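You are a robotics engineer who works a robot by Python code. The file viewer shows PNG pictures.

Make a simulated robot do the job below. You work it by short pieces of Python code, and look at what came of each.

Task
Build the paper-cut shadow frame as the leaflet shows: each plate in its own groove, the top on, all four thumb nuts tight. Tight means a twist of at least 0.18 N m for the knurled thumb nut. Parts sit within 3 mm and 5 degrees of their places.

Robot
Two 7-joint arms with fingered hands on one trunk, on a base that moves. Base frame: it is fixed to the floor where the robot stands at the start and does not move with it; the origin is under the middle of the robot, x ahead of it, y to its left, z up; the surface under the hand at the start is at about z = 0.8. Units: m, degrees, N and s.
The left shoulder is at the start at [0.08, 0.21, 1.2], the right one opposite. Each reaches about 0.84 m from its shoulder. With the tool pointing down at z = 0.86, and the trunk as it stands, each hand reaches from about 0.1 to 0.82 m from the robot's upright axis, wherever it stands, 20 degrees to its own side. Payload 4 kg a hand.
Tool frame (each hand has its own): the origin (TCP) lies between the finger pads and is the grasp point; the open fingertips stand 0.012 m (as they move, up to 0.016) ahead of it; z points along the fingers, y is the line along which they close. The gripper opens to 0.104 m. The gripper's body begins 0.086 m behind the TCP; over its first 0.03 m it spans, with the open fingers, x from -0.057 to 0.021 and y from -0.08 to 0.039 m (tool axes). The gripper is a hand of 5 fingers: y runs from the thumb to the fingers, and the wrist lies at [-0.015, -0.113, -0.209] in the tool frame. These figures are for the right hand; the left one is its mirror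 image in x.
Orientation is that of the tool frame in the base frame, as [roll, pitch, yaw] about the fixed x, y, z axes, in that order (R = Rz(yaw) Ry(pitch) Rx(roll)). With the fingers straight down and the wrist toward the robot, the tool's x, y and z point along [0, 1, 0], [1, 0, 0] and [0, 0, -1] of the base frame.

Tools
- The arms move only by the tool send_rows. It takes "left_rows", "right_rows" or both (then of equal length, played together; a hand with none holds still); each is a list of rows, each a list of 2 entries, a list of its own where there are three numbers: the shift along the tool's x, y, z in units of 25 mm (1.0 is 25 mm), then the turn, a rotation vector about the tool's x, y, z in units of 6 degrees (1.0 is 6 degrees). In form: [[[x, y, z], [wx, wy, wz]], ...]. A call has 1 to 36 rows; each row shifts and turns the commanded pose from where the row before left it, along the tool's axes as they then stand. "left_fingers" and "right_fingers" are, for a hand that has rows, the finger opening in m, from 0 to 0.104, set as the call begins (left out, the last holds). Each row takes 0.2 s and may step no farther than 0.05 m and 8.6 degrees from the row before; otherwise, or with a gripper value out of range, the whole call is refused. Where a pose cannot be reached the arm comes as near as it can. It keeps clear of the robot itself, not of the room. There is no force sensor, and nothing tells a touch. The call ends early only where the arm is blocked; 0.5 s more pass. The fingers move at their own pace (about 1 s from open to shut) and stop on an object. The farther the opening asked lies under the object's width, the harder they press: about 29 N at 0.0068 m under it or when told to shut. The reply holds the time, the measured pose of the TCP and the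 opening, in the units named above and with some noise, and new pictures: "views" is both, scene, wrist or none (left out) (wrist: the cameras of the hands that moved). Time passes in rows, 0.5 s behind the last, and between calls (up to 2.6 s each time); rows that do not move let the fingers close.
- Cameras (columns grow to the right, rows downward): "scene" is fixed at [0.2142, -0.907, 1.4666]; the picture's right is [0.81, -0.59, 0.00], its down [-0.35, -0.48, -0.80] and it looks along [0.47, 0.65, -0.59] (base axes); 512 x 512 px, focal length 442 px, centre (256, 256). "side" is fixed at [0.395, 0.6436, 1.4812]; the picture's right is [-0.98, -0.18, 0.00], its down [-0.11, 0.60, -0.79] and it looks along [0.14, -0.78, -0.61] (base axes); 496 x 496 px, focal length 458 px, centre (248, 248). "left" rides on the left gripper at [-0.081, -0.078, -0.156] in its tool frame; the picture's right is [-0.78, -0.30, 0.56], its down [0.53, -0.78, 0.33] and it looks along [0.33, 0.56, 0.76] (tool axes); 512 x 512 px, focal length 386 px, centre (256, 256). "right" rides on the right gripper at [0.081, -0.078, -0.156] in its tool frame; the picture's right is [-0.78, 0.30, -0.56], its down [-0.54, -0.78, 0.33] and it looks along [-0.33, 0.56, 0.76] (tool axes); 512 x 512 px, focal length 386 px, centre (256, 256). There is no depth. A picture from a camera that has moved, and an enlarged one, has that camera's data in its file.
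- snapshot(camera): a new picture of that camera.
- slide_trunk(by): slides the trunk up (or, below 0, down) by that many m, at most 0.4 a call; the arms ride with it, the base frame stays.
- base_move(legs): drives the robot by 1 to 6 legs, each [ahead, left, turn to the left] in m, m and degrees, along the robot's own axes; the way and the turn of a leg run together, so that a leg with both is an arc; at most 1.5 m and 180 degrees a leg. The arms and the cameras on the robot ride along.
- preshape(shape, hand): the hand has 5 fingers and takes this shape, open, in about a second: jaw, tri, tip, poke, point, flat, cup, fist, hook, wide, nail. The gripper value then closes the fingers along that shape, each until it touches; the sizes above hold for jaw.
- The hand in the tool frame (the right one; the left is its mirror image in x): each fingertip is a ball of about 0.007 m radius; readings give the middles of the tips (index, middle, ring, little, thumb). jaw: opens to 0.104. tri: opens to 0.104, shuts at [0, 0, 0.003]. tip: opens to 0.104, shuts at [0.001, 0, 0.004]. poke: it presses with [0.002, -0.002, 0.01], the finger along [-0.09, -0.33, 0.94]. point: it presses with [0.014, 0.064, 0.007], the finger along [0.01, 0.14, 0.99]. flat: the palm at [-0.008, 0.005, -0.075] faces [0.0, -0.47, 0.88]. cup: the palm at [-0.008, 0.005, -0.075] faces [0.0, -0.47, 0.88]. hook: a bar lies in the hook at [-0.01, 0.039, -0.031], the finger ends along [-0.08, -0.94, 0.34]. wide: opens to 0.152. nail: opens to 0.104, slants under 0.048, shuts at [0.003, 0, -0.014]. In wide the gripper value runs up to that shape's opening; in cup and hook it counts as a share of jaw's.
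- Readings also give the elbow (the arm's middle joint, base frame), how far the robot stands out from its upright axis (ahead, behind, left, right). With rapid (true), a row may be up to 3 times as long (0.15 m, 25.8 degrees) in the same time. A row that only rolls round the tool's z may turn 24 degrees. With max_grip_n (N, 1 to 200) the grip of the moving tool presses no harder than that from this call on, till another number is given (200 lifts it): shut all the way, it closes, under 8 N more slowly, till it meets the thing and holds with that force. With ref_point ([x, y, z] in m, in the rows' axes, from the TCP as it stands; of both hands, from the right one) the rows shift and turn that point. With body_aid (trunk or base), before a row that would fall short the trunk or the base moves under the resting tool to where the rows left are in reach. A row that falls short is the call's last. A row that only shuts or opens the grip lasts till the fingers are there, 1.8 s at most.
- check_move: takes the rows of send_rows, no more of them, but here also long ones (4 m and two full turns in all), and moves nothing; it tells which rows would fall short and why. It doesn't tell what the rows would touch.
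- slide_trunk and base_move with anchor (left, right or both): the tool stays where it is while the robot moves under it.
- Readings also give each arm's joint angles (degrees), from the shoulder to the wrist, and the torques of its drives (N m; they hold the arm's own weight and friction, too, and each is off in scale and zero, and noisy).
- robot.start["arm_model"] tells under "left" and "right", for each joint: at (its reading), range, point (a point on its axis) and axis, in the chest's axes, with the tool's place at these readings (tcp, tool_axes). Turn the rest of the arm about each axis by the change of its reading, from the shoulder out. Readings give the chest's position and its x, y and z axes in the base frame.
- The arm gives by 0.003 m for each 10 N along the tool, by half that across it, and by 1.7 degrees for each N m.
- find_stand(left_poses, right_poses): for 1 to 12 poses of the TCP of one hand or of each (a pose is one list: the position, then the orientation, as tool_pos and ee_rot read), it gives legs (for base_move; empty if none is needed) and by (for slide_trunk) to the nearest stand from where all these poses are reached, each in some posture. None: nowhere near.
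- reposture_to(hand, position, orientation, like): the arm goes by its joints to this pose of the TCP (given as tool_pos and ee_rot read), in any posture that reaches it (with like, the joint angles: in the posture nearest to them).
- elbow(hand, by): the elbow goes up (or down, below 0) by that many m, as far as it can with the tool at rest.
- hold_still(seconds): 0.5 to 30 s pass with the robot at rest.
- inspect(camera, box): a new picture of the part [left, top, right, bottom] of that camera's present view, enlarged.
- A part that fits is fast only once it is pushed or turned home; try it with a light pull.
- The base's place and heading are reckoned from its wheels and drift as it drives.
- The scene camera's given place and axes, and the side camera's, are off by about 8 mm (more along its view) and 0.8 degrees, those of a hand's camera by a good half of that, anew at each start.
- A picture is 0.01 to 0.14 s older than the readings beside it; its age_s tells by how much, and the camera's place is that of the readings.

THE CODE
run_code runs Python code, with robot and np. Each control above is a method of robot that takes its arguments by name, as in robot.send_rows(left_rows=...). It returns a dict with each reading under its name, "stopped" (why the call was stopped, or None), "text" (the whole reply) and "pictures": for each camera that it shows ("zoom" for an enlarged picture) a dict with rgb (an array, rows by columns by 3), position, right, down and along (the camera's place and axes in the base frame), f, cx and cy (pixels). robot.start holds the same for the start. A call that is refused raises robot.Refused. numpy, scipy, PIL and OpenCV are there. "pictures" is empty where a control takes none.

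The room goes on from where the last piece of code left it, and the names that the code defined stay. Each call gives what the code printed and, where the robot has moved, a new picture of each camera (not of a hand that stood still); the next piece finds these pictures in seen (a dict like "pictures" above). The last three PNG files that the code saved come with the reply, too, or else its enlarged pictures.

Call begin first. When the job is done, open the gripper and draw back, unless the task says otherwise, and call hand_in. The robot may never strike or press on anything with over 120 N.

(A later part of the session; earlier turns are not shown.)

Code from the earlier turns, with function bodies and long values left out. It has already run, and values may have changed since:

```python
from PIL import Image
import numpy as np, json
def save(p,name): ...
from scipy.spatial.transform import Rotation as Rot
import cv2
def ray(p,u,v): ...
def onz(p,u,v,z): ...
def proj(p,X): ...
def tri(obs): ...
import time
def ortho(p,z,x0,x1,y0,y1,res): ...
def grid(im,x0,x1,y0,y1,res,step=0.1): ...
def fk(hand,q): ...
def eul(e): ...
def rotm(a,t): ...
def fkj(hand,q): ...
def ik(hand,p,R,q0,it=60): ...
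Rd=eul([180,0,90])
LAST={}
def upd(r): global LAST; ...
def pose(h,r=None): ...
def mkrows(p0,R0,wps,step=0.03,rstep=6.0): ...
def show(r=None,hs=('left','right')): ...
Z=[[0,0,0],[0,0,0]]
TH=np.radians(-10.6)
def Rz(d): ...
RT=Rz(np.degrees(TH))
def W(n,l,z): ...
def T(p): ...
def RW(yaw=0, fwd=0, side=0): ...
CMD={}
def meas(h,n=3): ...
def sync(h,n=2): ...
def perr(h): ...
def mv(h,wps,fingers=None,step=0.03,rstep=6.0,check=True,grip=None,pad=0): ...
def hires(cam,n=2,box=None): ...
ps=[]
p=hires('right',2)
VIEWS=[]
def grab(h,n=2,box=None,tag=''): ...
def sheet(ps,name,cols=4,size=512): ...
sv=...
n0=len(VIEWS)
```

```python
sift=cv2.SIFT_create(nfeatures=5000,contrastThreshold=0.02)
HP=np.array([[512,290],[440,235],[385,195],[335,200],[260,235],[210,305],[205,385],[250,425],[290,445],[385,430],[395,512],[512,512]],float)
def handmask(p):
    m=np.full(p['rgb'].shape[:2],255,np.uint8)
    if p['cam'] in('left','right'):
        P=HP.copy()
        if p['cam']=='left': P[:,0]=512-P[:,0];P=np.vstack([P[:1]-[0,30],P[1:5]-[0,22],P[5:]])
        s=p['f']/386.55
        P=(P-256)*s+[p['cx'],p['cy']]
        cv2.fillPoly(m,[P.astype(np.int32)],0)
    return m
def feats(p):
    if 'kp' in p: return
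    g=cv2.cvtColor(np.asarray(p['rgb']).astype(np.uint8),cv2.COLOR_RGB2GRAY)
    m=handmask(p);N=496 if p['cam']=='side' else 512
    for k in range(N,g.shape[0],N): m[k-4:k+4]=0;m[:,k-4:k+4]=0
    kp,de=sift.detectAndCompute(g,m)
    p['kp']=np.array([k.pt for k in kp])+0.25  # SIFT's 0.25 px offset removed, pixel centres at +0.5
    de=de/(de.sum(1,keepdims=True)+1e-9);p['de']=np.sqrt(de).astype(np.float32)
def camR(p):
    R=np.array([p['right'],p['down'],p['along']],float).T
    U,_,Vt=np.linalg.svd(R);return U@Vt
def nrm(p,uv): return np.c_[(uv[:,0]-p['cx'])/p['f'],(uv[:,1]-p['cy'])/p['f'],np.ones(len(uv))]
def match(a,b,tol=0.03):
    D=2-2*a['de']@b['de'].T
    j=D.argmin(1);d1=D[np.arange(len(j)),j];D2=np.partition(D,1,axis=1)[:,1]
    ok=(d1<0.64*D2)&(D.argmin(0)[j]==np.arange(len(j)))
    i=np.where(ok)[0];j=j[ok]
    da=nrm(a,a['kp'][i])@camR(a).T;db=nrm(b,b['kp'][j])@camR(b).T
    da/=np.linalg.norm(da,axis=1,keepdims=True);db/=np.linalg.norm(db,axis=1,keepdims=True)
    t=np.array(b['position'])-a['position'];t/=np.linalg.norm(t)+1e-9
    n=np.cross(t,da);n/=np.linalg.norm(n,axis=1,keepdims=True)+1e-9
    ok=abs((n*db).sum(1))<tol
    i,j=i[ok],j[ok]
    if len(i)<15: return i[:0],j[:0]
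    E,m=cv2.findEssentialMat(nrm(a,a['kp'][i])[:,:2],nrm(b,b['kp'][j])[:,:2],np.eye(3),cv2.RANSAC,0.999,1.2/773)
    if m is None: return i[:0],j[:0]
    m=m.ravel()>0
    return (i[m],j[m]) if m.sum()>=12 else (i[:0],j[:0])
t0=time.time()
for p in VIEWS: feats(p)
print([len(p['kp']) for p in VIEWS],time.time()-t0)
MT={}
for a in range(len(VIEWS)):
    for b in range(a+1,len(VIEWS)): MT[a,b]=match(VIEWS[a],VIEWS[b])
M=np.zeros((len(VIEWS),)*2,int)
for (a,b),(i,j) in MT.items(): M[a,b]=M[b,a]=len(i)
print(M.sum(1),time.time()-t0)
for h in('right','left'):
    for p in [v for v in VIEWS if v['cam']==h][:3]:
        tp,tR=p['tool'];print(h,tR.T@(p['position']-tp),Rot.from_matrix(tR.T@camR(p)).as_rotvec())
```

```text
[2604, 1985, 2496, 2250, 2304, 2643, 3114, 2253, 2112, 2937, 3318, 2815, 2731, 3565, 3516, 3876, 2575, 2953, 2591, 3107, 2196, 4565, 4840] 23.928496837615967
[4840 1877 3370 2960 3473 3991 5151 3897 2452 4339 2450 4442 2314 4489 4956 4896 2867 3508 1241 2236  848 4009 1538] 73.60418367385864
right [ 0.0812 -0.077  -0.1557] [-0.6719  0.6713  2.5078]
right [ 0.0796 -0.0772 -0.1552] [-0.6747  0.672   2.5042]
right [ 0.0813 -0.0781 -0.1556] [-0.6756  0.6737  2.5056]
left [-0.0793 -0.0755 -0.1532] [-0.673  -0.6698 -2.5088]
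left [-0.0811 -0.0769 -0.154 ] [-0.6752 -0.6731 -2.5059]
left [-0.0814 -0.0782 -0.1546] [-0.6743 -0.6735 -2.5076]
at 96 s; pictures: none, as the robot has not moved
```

```python
import scipy.sparse as sp, scipy.sparse.linalg as spl
def build_tracks(MT,minlen=3):
    par={}
    def fd(x):
        while par.setdefault(x,x)!=x: par[x]=par[par[x]];x=par[x]
        return x
    for (a,b),(i,j) in MT.items():
        for x,y in zip(i,j): par[fd((a,int(x)))]=fd((b,int(y)))
    G={}
    for x in list(par): G.setdefault(fd(x),[]).append(x)
    return [g for g in G.values() if len(g)>=minlen and len({v for v,_ in g})==len(g)]
TR=build_tracks(MT);print(len(TR))
def skew(v):
    S=np.zeros(v.shape[:-1]+(3,3));S[...,0,1]=-v[...,2];S[...,0,2]=v[...,1];S[...,1,0]=v[...,2];S[...,1,2]=-v[...,0];S[...,2,0]=-v[...,1];S[...,2,1]=v[...,0];return S
def expR(v): return Rot.from_rotvec(v).as_matrix()
def logR(R): return Rot.from_matrix(R).as_rotvec()
HE={}
for h in('right','left'):
    vs=[v for v in VIEWS if v['cam']==h]
    HE[h]=(np.mean([v['tool'][1].T@(v['position']-v['tool'][0]) for v in vs],0),Rot.from_matrix([v['tool'][1].T@camR(v) for v in vs]).mean().as_matrix())
HE0=dict(HE);print(HE0)
def BA(VS,TR,iters=14):
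    nv=len(VS);C=np.array([v['position'] for v in VS],float);Rs=np.array([camR(v) for v in VS])
    F=np.array([v['f'] for v in VS]);PP=np.array([[v['cx'],v['cy']] for v in VS])
    X=np.array([tri([(VS[a],*VS[a]['kp'][i]) for a,i in g])[0] for g in TR])
    vi=np.array([a for g in TR for a,i in g]);pi=np.array([k for k,g in enumerate(TR) for _ in g]);uv=np.array([VS[a]['kp'][i] for g in TR for a,i in g])
    he={h:HE0[h] for h in HE0};hid={'right':0,'left':1};npt=len(X);NC=6*nv+12+2
    k1=np.zeros(2)
    for it in range(iters):
        Y=np.einsum('nji,nj->ni',Rs[vi],X[pi]-C[vi]);z=Y[:,2:];xn=Y[:,:2]/z
        ish=np.array([v['cam'] in hid for v in VS])[vi][:,None]
        r2=(xn**2).sum(1,keepdims=True)
        res=F[vi,None]*xn*(1+ish*(k1[0]+k1[1]*r2))+PP[vi]-uv
        e=np.linalg.norm(res,axis=1);c=max(0.6,20*0.5**it)
        w=np.sqrt(1/(1+(e/c)**2))/0.4*(z[:,0]>0.05)
        Jp=np.zeros((len(vi),2,3));Jp[:,0,0]=1/z[:,0];Jp[:,1,1]=1/z[:,0];Jp[:,:,2]=-xn/z;Jp*=(F[vi]*w)[:,None,None]
        JX=Jp@Rs[vi].transpose(0,2,1);JR=Jp@skew(Y)
        Jk=np.stack([xn,xn*r2],-1)*(F[vi]*w*ish[:,0])[:,None,None]
        blk=np.concatenate([-JX,JR,Jk,JX],2)
        cols=np.concatenate([6*vi[:,None]+np.arange(6),np.tile([NC-2,NC-1],(len(vi),1)),NC+3*pi[:,None]+np.arange(3)],1)
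        J=sp.csr_matrix((blk.ravel(),(np.repeat(np.arange(2*len(vi)),11),np.repeat(cols[:,None,:],2,1).ravel())),shape=(2*len(vi),NC+3*npt))
        H=(J.T@J).tocsr();g=J.T@(res*w[:,None]).ravel()
        A=H[:NC,:NC].toarray();gc=g[:NC].copy();pr=[]
        for a,v in enumerate(VS):
            Jr=np.zeros((6,NC));Jr[:,6*a:6*a+6]=np.eye(6)
            if v['cam'] in hid:
                t,R=he[v['cam']];tp,tR=v['tool']
                rr=np.r_[C[a]-tp-tR@t,logR((tR@R).T@Rs[a])];o=6*nv+6*hid[v['cam']]
                Jr[:3,o:o+3]=-tR;Jr[3:,o+3:o+6]=-np.eye(3);ww=np.r_[[1/0.001]*3,[1/np.radians(0.13)]*3]
                if v['cam']=='left': ww=ww*0.7
            else:
                rr=np.r_[C[a]-v['position'],logR(camR(v).T@Rs[a])];ww=np.r_[[1/0.03]*3,[1/0.04]*3]
            pr.append(rr);Jr*=ww[:,None];A+=Jr.T@Jr;gc+=Jr.T@(rr*ww)
        for h in hid:
            o=6*nv+6*hid[h];rr=np.r_[he[h][0]-HE0[h][0],logR(HE0[h][1].T@he[h][1])];ww=np.r_[[1/0.004]*3,[1/0.007]*3]**2
            A[o:o+6,o:o+6]+=np.diag(ww);gc[o:o+6]+=ww*rr
        A[-2:,-2:]+=np.eye(2)*KW;gc[-2:]+=KW*k1
        B=H[:NC,NC:];Vb=np.zeros((npt,3,3));np.add.at(Vb,pi,JX.transpose(0,2,1)@JX);Vi=np.linalg.inv(Vb+np.eye(3)*10)
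        Vi=sp.bsr_matrix((Vi,np.arange(npt),np.arange(npt+1)))
        BV=B@Vi;S=A-(BV@B.T).toarray();dc=-np.linalg.solve(S,gc-BV@g[NC:]);dx=-Vi@(g[NC:]+B.T@dc)
        X+=dx.reshape(-1,3);d=dc[:6*nv].reshape(-1,6);C+=d[:,:3];Rs=Rs@expR(d[:,3:]);k1+=dc[-2:]
        for h in hid:
            o=6*nv+6*hid[h];he[h]=(he[h][0]+dc[o:o+3],he[h][1]@expR(dc[o+3:o+6]))
    print('median',np.median(e),'inl',(e<1.5).mean(),'k',k1)
    cov=np.linalg.inv(S)
    for h in hid:
        o=6*nv+6*hid[h];print(h,'dt mm',(he[h][0]-HE0[h][0])*1000,'sd',np.sqrt(np.diag(cov)[o:o+3])*1000,'dr',np.degrees(logR(HE0[h][1].T@he[h][1])))
    return dict(C=C,Rs=Rs,X=X,he=he,e=e,vi=vi,pi=pi,pr=np.array(pr),Vb=Vb)
KW=1e2
t0=time.time();B1=BA(VIEWS,TR);print(time.time()-t0)
for v,p in zip(VIEWS,B1['pr']): print(v['cam'],np.round(T(p[:3])*1000,1),np.round(np.degrees(p[3:]),2))
```

```text
2627
{'right': (array([ 0.0812, -0.078 , -0.1559]), array([[-0.7761, -0.535 , -0.3339],
       [ 0.2963, -0.7767,  0.5558],
       [-0.5567,  0.3324,  0.7613]])), 'left': (array([-0.0809, -0.0775, -0.1547]), array([[-0.7766,  0.5342,  0.3341],
       [-0.2951, -0.7769,  0.5562],
       [ 0.5566,  0.3334,  0.7609]]))}
median 0.21121879912130295 inl 0.9129462564577069 k [ 0.0004 -0.0003]
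right dt mm [ 0.7758  6.5262 -4.0017] sd [0.7982 0.8445 1.3434] dr [ 0.5276  0.1868 -0.4538]
left dt mm [-3.3042 -2.0758 -0.5739] sd [0.8768 0.9667 1.4318] dr [ 0.2099 -0.1113 -0.2625]
2.319192886352539
right [0.3 0.3 0.2] [-0.03  0.08 -0.  ]
right [ 0.4 -0.2 -0.2] [-0.03  0.05  0.01]
right [-0.3 -0.2  0.4] [0.05 0.05 0.08]
right [-0.9  0.9 -0.1] [-0.    0.05 -0.15]
right [ 0.7 -0.8 -0.4] [ 0.01  0.   -0.05]
right [ 0.9 -0.7  0.8] [-0.02 -0.1   0.03]
right [-0.4  0.8  0.7] [ 0.16  0.04 -0.07]
right [-0.3  1.1 -0. ] [0.02 0.01 0.03]
right [-0.3 -0.9  0.2] [ 0.04 -0.1  -0.01]
right [-0.3 -0.6 -1.1] [ 0.02 -0.   -0.03]
right [-0.2  0.5 -0.5] [-0.03 -0.06  0.02]
right [ 0.  -0.1  0.3] [-0.12 -0.01  0.08]
left [ 0.2 -0.6  0.1] [-0.1   0.04 -0.02]
left [ 0.5 -0.8 -0.6] [-0.05  0.02  0.02]
left [-0.7 -0.2 -0.1] [-0.01 -0.02 -0.04]
left [ 0.6 -0.4  1.3] [ 0.02  0.01 -0.  ]
left [-0.3 -0.  -0.1] [ 0.17 -0.13  0.06]
left [-0.1 -0.3 -0.8] [ 0.1   0.05 -0.02]
left [ 0.2  0.7 -0.4] [-0.08  0.01  0.01]
left [-0.3  0.5  0. ] [-0.05 -0.02  0.01]
left [ 0.7  0.9 -0.1] [ 0.06  0.03 -0.07]
scene [2.6 0.3 6. ] [-0.54 -0.81  0.5 ]
side [-3.8  8.2  1. ] [0.05 0.25 0.11]
at 96 s; pictures: none, as the robot has not moved
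```

```python
def setcam(p,C,R):
    p.setdefault('nom',(np.array(p['position']),camR(p)))
    p['position']=np.array(C);p['right'],p['down'],p['along']=R[:,0].copy(),R[:,1].copy(),R[:,2].copy()
for v,C,R in zip(VIEWS,B1['C'],B1['Rs']): setcam(v,C,R)
HE=B1['he'];FIX={v['cam']:(v['position'],camR(v)) for v in VIEWS if v['cam'] in('scene','side')}
good=np.array([ (B1['e'][B1['pi']==k]<1.0).all() for k in range(len(TR))])
sd=np.sqrt(np.linalg.eigvalsh(np.linalg.inv(B1['Vb']+np.eye(3)*10))[:,-1])
good&=sd<0.001
XT=T(B1['X'][good]);print(good.sum())
h,b=np.histogram(XT[XT[:,0]<0.95,2],bins=np.arange(0.78,0.97,0.002))
print([(round(x,3),int(n)) for x,n in zip(b,h) if n>3])
def planeview(p,O,ex,ey,w,h,res):
    # picture of a plane: centre O, ex to the right, ey up
    a=(np.arange(int(round(w/res)))+0.5)*res-w/2;b=h/2-(np.arange(int(round(h/res)))+0.5)*res
    A,Bm=np.meshgrid(a,b);P=np.array(O)+A[...,None]*np.array(ex)+Bm[...,None]*np.array(ey)
    uv=proj(p,P.reshape(-1,3)).reshape(A.shape+(2,)).astype(np.float32)
    return cv2.remap(np.asarray(p['rgb']).astype(np.uint8),uv[...,0]-0.5,uv[...,1]-0.5,cv2.INTER_CUBIC)
EN,EL,EZ=RT[:,0],RT[:,1],np.array([0,0,1.])
sheet([planeview(VIEWS[i],W(0.61,-0.16,0.945),-EL,EN,0.24,0.24,0.0004) for i in (6,7,8,10,13,15,18,21)],'a.png',4,500)
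```

```text
1396
[(np.float64(0.798), 14), (np.float64(0.8), 6), (np.float64(0.802), 10), (np.float64(0.804), 59), (np.float64(0.81), 17), (np.float64(0.814), 7), (np.float64(0.872), 5), (np.float64(0.904), 4), (np.float64(0.908), 5), (np.float64(0.934), 8)]
at 96 s; pictures: a.png
```

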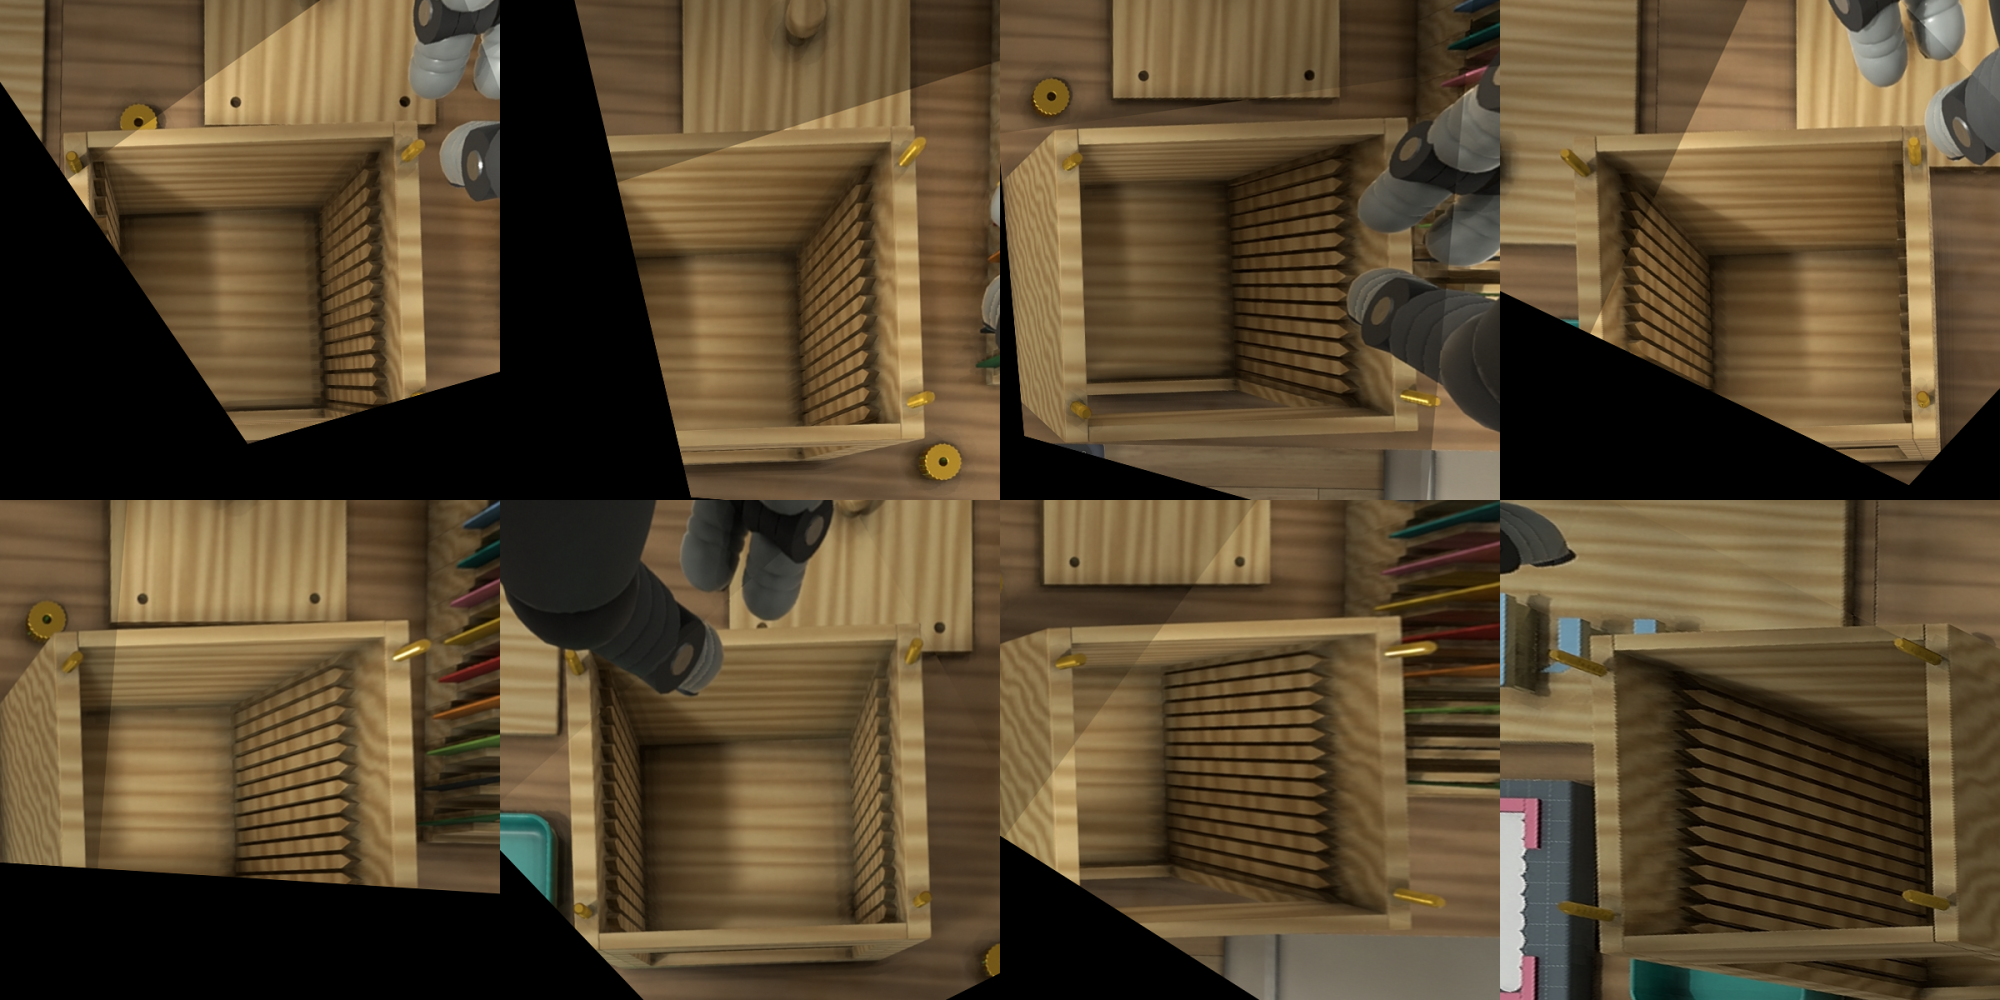

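```python
def pv2obs(i,u,v,O=W(0.61,-0.16,0.945),s=0.00048,c=250):
    P=O+(u-c)*s*(-EL)+(c-v)*s*EN;return (VIEWS[i],*proj(VIEWS[i],P))
cs={'BR':[(8,405,118),(13,407,121),(18,399,117),(10,426,126),(7,413,126),(6,417,121)],
    'FR':[(8,417,430),(7,424,437),(15,431,437),(18,411,429),(10,440,443)],
    'BL':[(8,55,130),(13,56,133),(6,65,134),(18,49,129)],
    'FL':[(8,65,443),(15,78,450),(21,101,453)]}
CC={}
for k,o in cs.items():
    X,e=tri([pv2obs(*a) for a in o]);CC[k]=X;print(k,T(X),np.abs(e).max())
bc=np.mean(list(CC.values()),0);d=(CC['BR']-CC['FR']+CC['BL']-CC['FL']);d2=(CC['BL']-CC['BR']+CC['FL']-CC['FR'])
print(T(bc),np.degrees(np.arctan2(d[1],d[0])),np.degrees(np.arctan2(d2[1],d2[0]))-90,np.linalg.norm(d)/2,np.linalg.norm(d2)/2)
byaw=np.degrees(np.arctan2(d2[1],d2[0]))-90
RB=Rz(byaw);BO=np.array([bc[0],bc[1],0])
def Bx(n,l,z): return BO+RB@np.array([n,l,z],float)
def toB(p): return (np.array(p)-BO)@RB
sheet([planeview(VIEWS[i],Bx(0,-0.068,0.87),RB[:,0],EZ,0.16,0.16,0.00025) for i in (8,13,18,20)]+[planeview(VIEWS[i],Bx(0,0.068,0.87),RB[:,0],EZ,0.16,0.16,0.00025) for i in (10,21)],'a.png',3,640)
```

```text
BR [ 0.6763 -0.2441  0.9345] 0.7
FR [ 0.5206 -0.2503  0.9338] 7.5
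BL [ 0.67   -0.0695  0.935 ] 1.2
FL [ 0.5149 -0.0746  0.9351] 1.8
[ 0.5954 -0.1596  0.9346] -8.523767862145558 -8.637162484464326 0.15550197877927122 0.1752499094236191
at 96 s; pictures: a.png
```

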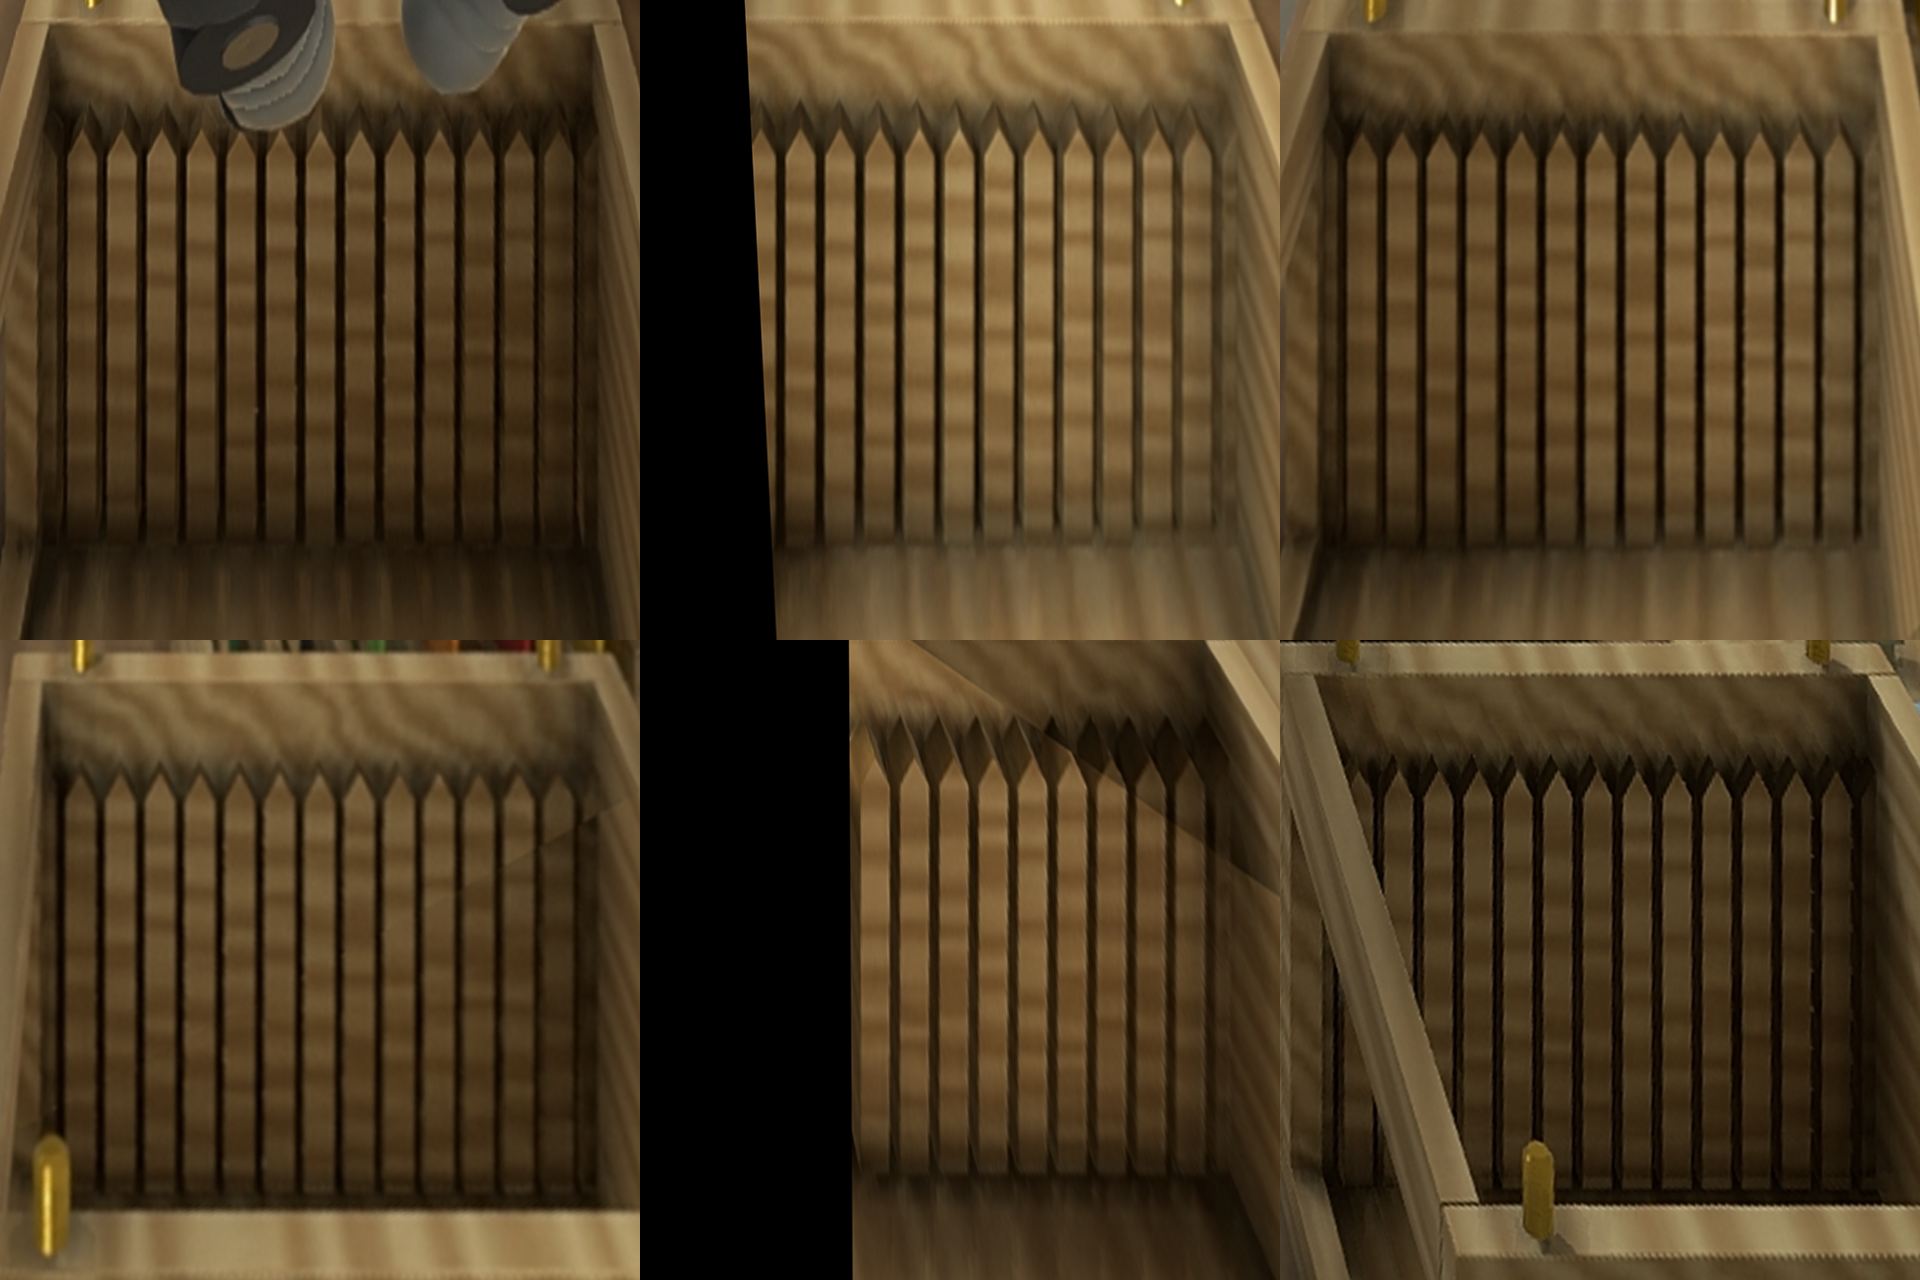

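```python
def ticks(im,w,h,res,step=0.01,c=(0,0)):
    im=im.copy();H,Wd=im.shape[:2]
    for k in range(int(np.ceil((c[0]-w/2)/step)),int((c[0]+w/2)/step)+1):
        u=int(round((k*step-c[0]+w/2)/res-0.5));cv2.line(im,(u,H-8),(u,H),(0,255,255),1);cv2.line(im,(u,0),(u,8),(0,255,255),1)
        if k%2==0: cv2.putText(im,'%d'%round(k*step*1000),(u-12,H-11),0,0.38,(0,255,255),1)
    for k in range(int(np.ceil((c[1]-h/2)/step)),int((c[1]+h/2)/step)+1):
        v=int(round((c[1]+h/2-k*step)/res-0.5));cv2.line(im,(0,v),(8,v),(0,255,255),1)
        if k%2==0: cv2.putText(im,'%d'%round(k*step*1000),(10,v+4),0,0.38,(0,255,255),1)
    return im
ims=[ticks(planeview(VIEWS[i],W(0.74,-0.44,0.915),-EL,EN,0.2,0.4,0.0004),0.2,0.4,0.0004,c=(0.44,0.74)) for i in (1,2,15,21)]
Image.fromarray(np.hstack(ims)).save('a.png')
```

```text
at 96 s; pictures: a.png
```

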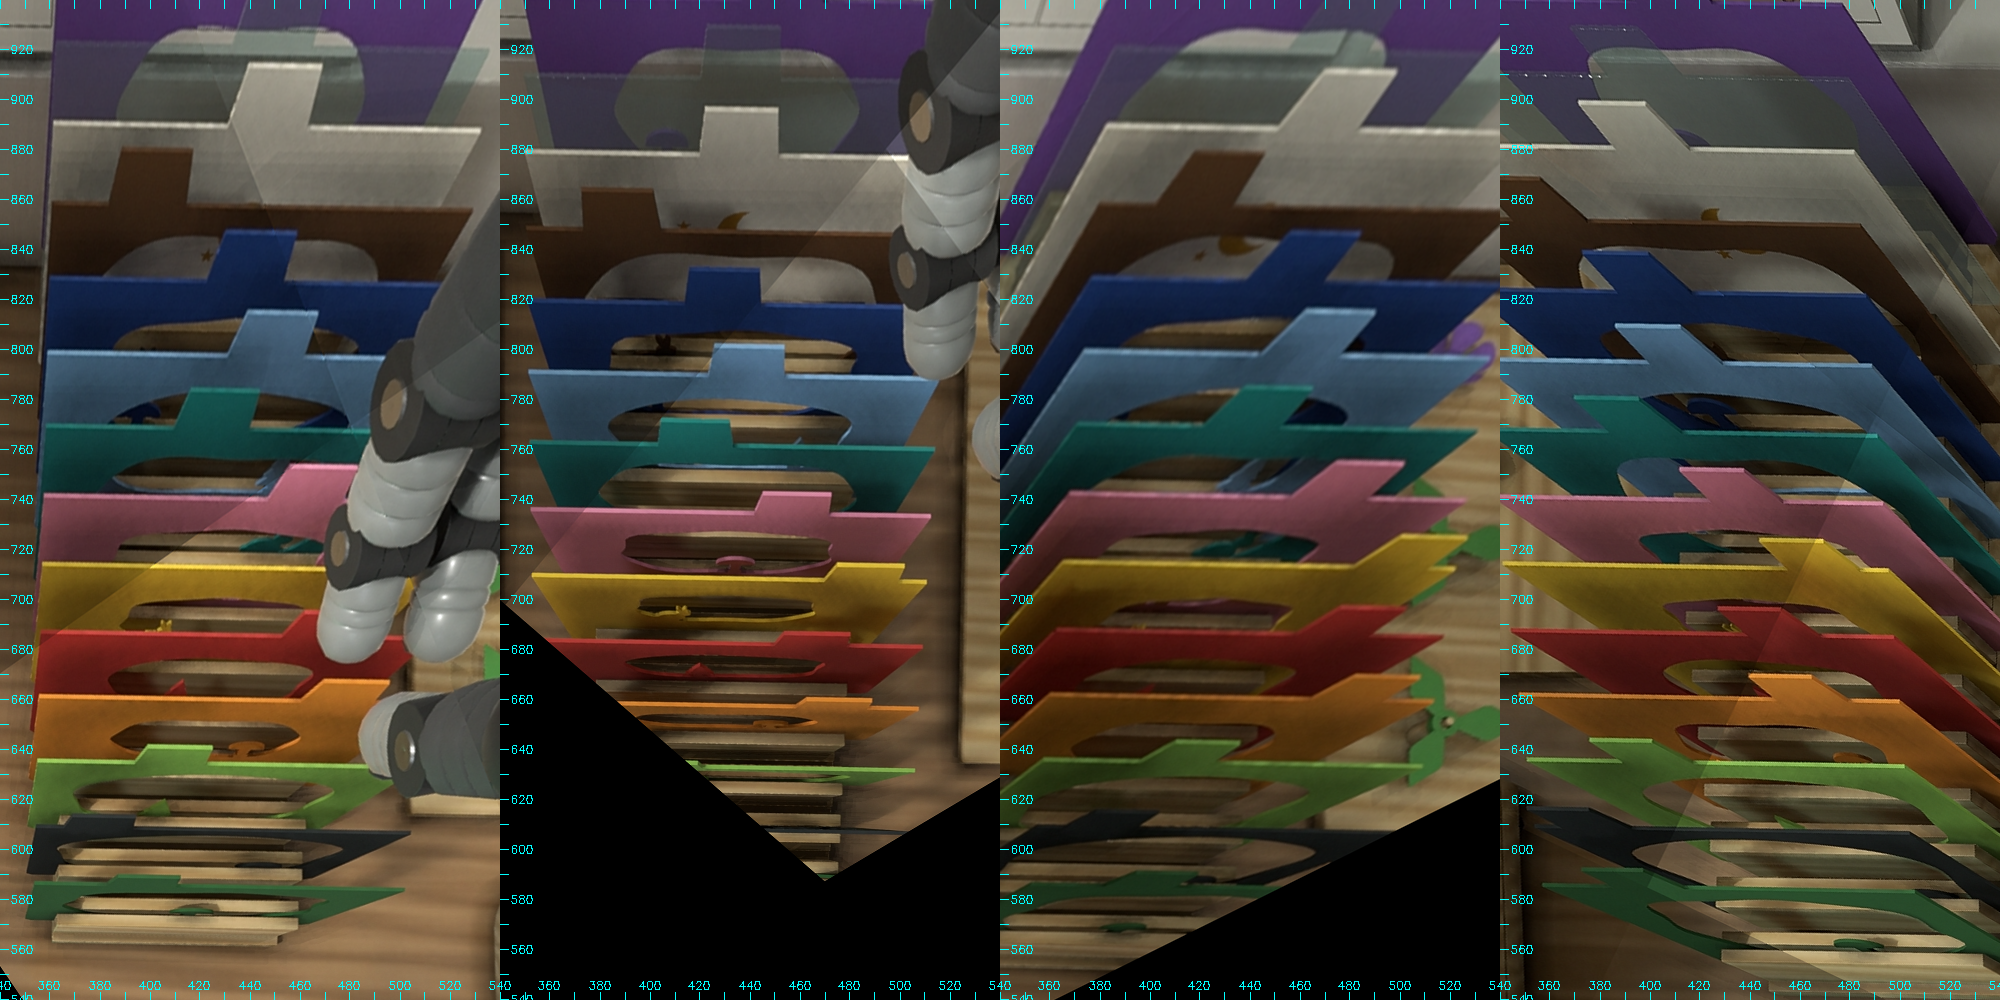

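```python
def ob2(i,px,py):
    P=W(0.74+(500-py)*0.0004,-0.44-(px%500-250)*0.0004,0.915);return (VIEWS[i],*proj(VIEWS[i],P))
for k,o in dict(dgR=[(1,404,889),(21,1913,891)],dgL=[(1,35,883),(21,1543,884)],lgL=[(1,38,760),(15,1044,759),(21,1527,760)],lgR=[(2,914,769),(15,1422,765),(21,1903,765)],
     yL=[(1,43,563),(2,532,575),(15,1063,561),(21,1503,563)],yR=[(2,926,581),(15,1455,567),(21,1888,569)],
     wL=[(1,54,122),(2,526,151),(15,1107,124)],wR=[(1,480,129),(21,1854,151)],wtL=[(1,248,63),(2,705,107),(15,1326,69),(21,1579,101)],wtR=[(1,322,64),(2,778,108),(15,1397,70),(21,1645,102)]).items():
    X,e=tri([ob2(*a) for a in o]);print(k,T(X),np.abs(e).max())
```

```text
dgR [ 0.5849 -0.5032  0.9118] 0.2
dgL [ 0.5875 -0.3542  0.9116] 0.3
lgL [ 0.6342 -0.355   0.9198] 0.7
lgR [ 0.632  -0.5043  0.9198] 0.4
yL [ 0.7051 -0.3562  0.9315] 0.5
yR [ 0.7027 -0.5058  0.9316] 0.3
wL [ 0.8465 -0.3588  0.955 ] 0.4
wR [ 0.8439 -0.5081  0.955 ] 0.2
wtL [ 0.8455 -0.4215  0.9732] 0.6
wtR [ 0.8449 -0.4455  0.9735] 0.3
at 96 s; pictures: none, as the robot has not moved
```

```python
RACK=['dgreen','black','lgreen','orange','red','yellow','pink','teal','lblue','dblue','brown','white','clear','purple']
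ORDER=['white','yellow','orange','red','pink','purple','lblue','dblue','teal','lgreen','dgreen','brown','black','clear']
RR=RT@Rz(-0.97)
def racktop(k): # middle of the top edge
    a=np.array([0.5862,-0.4287,0.9117]);b=np.array([0.8452,-0.4334,0.955]);return W(*(a+(b-a)*k/11))
ims=[]
for k in range(14):
    im=ticks(planeview(VIEWS[21],racktop(k)-EZ*0.04,-RR[:,1],EZ,0.17,0.17,0.00034),0.17,0.17,0.00034,c=(0,-0.04))
    cv2.putText(im,RACK[k],(60,30),0,0.8,(255,255,255),2);ims.append(im)
sheet(ims,'a.png',4,500)
```

```text
at 96 s; pictures: a.png
```

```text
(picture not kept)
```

```python
class MoveErr(Exception): pass
_mv=mv
def mv(*a,**k):
    r=_mv(*a,**k)
    if r is None: raise MoveErr('move failed')
    return r
def e_of(R): return [float(x) for x in Rot.from_matrix(R).as_euler('xyz',degrees=True)]
def repost(h,p,R,like=None):
    kw=dict(hand=h,position=[float(x) for x in p],orientation=e_of(R))
    if like is not None: kw['like']=[float(x) for x in like]
    r=upd(robot.reposture_to(**kw));CMD[h]=(np.array(p,float),R);return r
def fixcam(p,h):
    # hand camera pose from the mean of the tool reading and the camera's own reading, with the calibrated mount
    if h in FIX: setcam(p,*FIX[h]);return p
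    Rn=camR(p);R1=Rn@HE0[h][1].T;p1=np.array(p['position'])-R1@HE0[h][0]
    p2,R2=pose(h);tR=Rot.from_matrix([R1,R2]).mean().as_matrix();tp=(p1+p2)/2
    p['tool']=(tp,tR);p['cmd']=CMD[h];setcam(p,tp+tR@HE[h][0],tR@HE[h][1]);return p
def look(cam,n=2,box=None): return fixcam(hires(cam,n,box),cam)
def nomcam(cam):
    if cam in FIX: C,R=FIX[cam];f,c=(441.6,256) if cam=='scene' else (458.,248)
    else:
        tp,tR=pose(cam);C,R=tp+tR@HE[cam][0],tR@HE[cam][1];f,c=386.55,256
    return dict(position=C,right=R[:,0],down=R[:,1],along=R[:,2],f=f,cx=c,cy=c)
def lookat(cam,X,size,n=1):
    c=nomcam(cam);u,v=proj(c,X);s=size*c['f']/((np.array(X)-c['position'])@c['along']);N=2*c['cx']
    s=int(np.clip(s,86*n,N));s-=s%n
    x0=int(np.clip(u-s/2,0,N-s));y0=int(np.clip(v-s/2,0,N-s))
    return look(cam,n,[x0,y0,x0+s,y0+s])
repost('right',W(0.66,-0.3,1.15),RW(),like=[60,60,-80,110,50,-85,30]);show()
print(T(nomcam('left')['position']))
ims=[]
for sh,w in (('tri',0.008),('tri',0.0),('tip',0.008)):
    upd(robot.preshape(shape=sh,hand='right'));upd(robot.send_rows(right_rows=[Z,Z],right_fingers=w))
    tp,tR=pose('right');p=lookat('left',tp,0.1);print(LAST['right_fingertips'],T(p['position']-tp))
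    ims.append(ticks(planeview(p,tp+tR@[0.008,0,-0.015],tR[:,1],-tR[:,2],0.1,0.1,0.00016),0.1,0.1,0.00016,c=(0,0.015)))
sheet(ims,'a.png',3,625)
```

```text
left [0.6257, -0.0138, 1.1015] [154.3, 8.8, -4.9] w 0.0071 q [-6.6, 105.1, 126.8, 91.4, -90.7, -115.3, -154.8] el [0.5854, -0.0478, 1.4177]
right [0.593, -0.4158, 1.15] [-179.8, -0.1, 79.4] w 0.0068 q [56.0, 66.0, -66.5, 124.3, 48.9, -99.9, 48.6] el [0.3295, -0.6153, 1.2004]
[0.537  0.2332 1.2186]
[[0.0091, 0.0102, 0.004], [-0.0082, 0.0107, 0.0043], [-0.0246, -0.0075, -0.0551], [-0.0354, -0.0079, -0.0622], [-0.0003, -0.0104, 0.0021]] [-0.1229  0.5335  0.0682]
[[0.0074, 0.0021, 0.0043], [-0.0096, 0.0005, 0.0031], [-0.0254, -0.007, -0.0582], [-0.0351, -0.0072, -0.064], [-0.0003, -0.0023, 0.0022]] [-0.1229  0.5335  0.0682]
[[0.0009, 0.0111, 0.0036], [-0.0088, -0.0042, -0.0472], [-0.0243, -0.0069, -0.0553], [-0.0376, -0.0084, -0.0605], [0.0003, -0.0115, 0.0027]] [-0.1229  0.5335  0.0682]
at 111 s; pictures: scene, right, side, a.png
```

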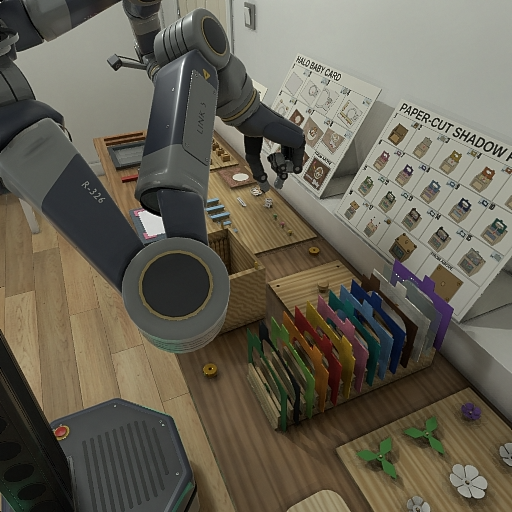

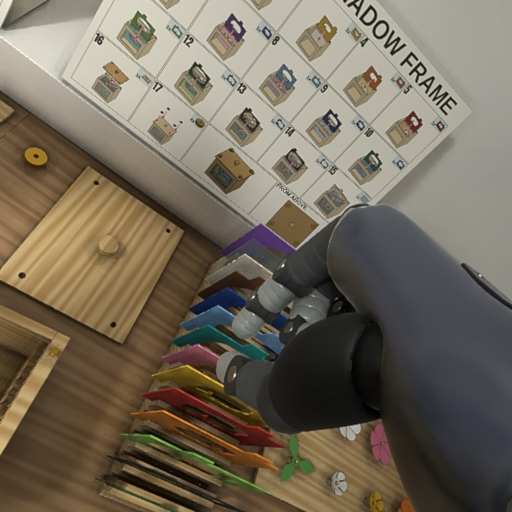

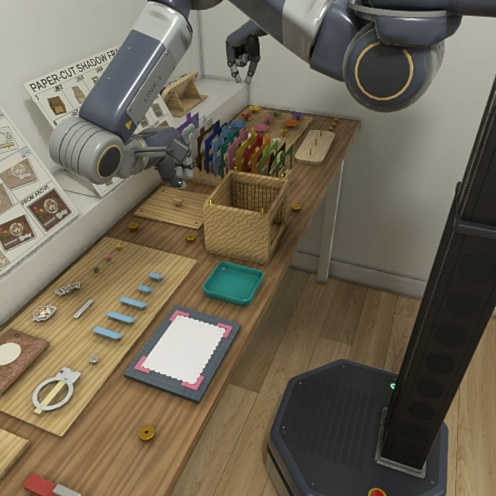

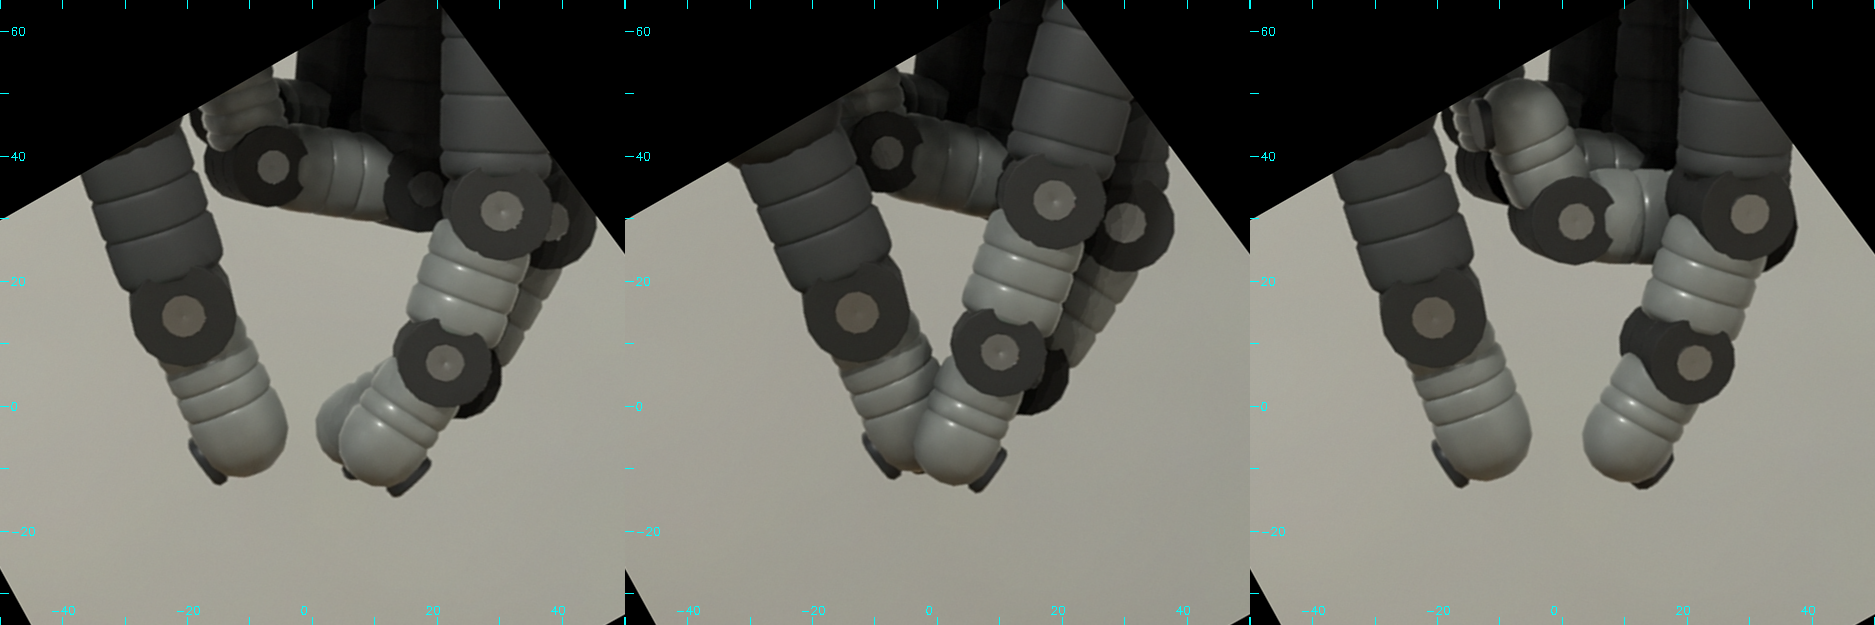

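```python
mv('right',(W(0.66,-0.3,1.15),RW(13,0,7)))
ims=[];FT={}
for sh,w in (('tri',0.006),('tri',0.002),('tip',0.006),('tip',0.002),('jaw',0.006),('jaw',0.002)):
    if sh!=LAST['right_shape']: upd(robot.preshape(shape=sh,hand='right'))
    upd(robot.send_rows(right_rows=[Z]*5,right_fingers=w))
    tp,tR=pose('right');p=lookat('left',tp,0.1);print(sh,LAST['right_gripper_width'],LAST['right_fingertips'],tR.T@(p['position']-tp))
    ims.append(ticks(planeview(p,tp+tR@[0.0,0,-0.01],tR[:,1],-tR[:,2],0.08,0.08,0.000128),0.08,0.08,0.000128,step=0.005,c=(0,0.01)))
sheet(ims,'a.png',3,625)
```

```text
tri 0.0055 [[0.0087, 0.0094, 0.0041], [-0.009, 0.0094, 0.0036], [-0.0249, -0.0071, -0.0552], [-0.0366, -0.0077, -0.0628], [0.0005, -0.0113, 0.003]] [ 0.5515 -0.0026 -0.0027]
tri 0.0 [[0.0109, 0.0017, 0.0027], [-0.009, 0.0008, 0.0036], [-0.0249, -0.0053, -0.0642], [-0.0373, -0.0057, -0.0696], [0.0014, 0.0003, 0.0012]] [ 0.5515 -0.0026 -0.0027]
tip 0.0063 [[0.0013, 0.0098, 0.0042], [-0.008, -0.0034, -0.0467], [-0.0251, -0.007, -0.0547], [-0.0358, -0.0074, -0.0624], [0.0001, -0.012, 0.0031]] [ 0.5515 -0.0025 -0.0027]
tip 0.0 [[0.0051, -0.0153, -0.0055], [-0.0094, 0.0, -0.0547], [-0.0247, -0.0065, -0.0642], [-0.0358, -0.007, -0.07], [-0.0062, 0.0109, -0.0053]] [ 0.5515 -0.0026 -0.0027]
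jaw 0.0061 [[0.0059, 0.0101, 0.0042], [-0.0117, 0.0099, 0.0036], [-0.0279, 0.0106, 0.0011], [-0.0434, 0.013, -0.0111], [-0.0005, -0.011, 0.0033]] [ 0.5515 -0.0026 -0.0027]
jaw 0.0001 [[0.0055, 0.0044, 0.0048], [-0.0113, 0.0008, 0.0034], [-0.0274, 0.0027, -0.0006], [-0.0432, 0.0063, -0.0114], [-0.0009, 0.0004, 0.0004]] [ 0.5515 -0.0026 -0.0027]
at 128 s; pictures: scene, right, side, a.png
```

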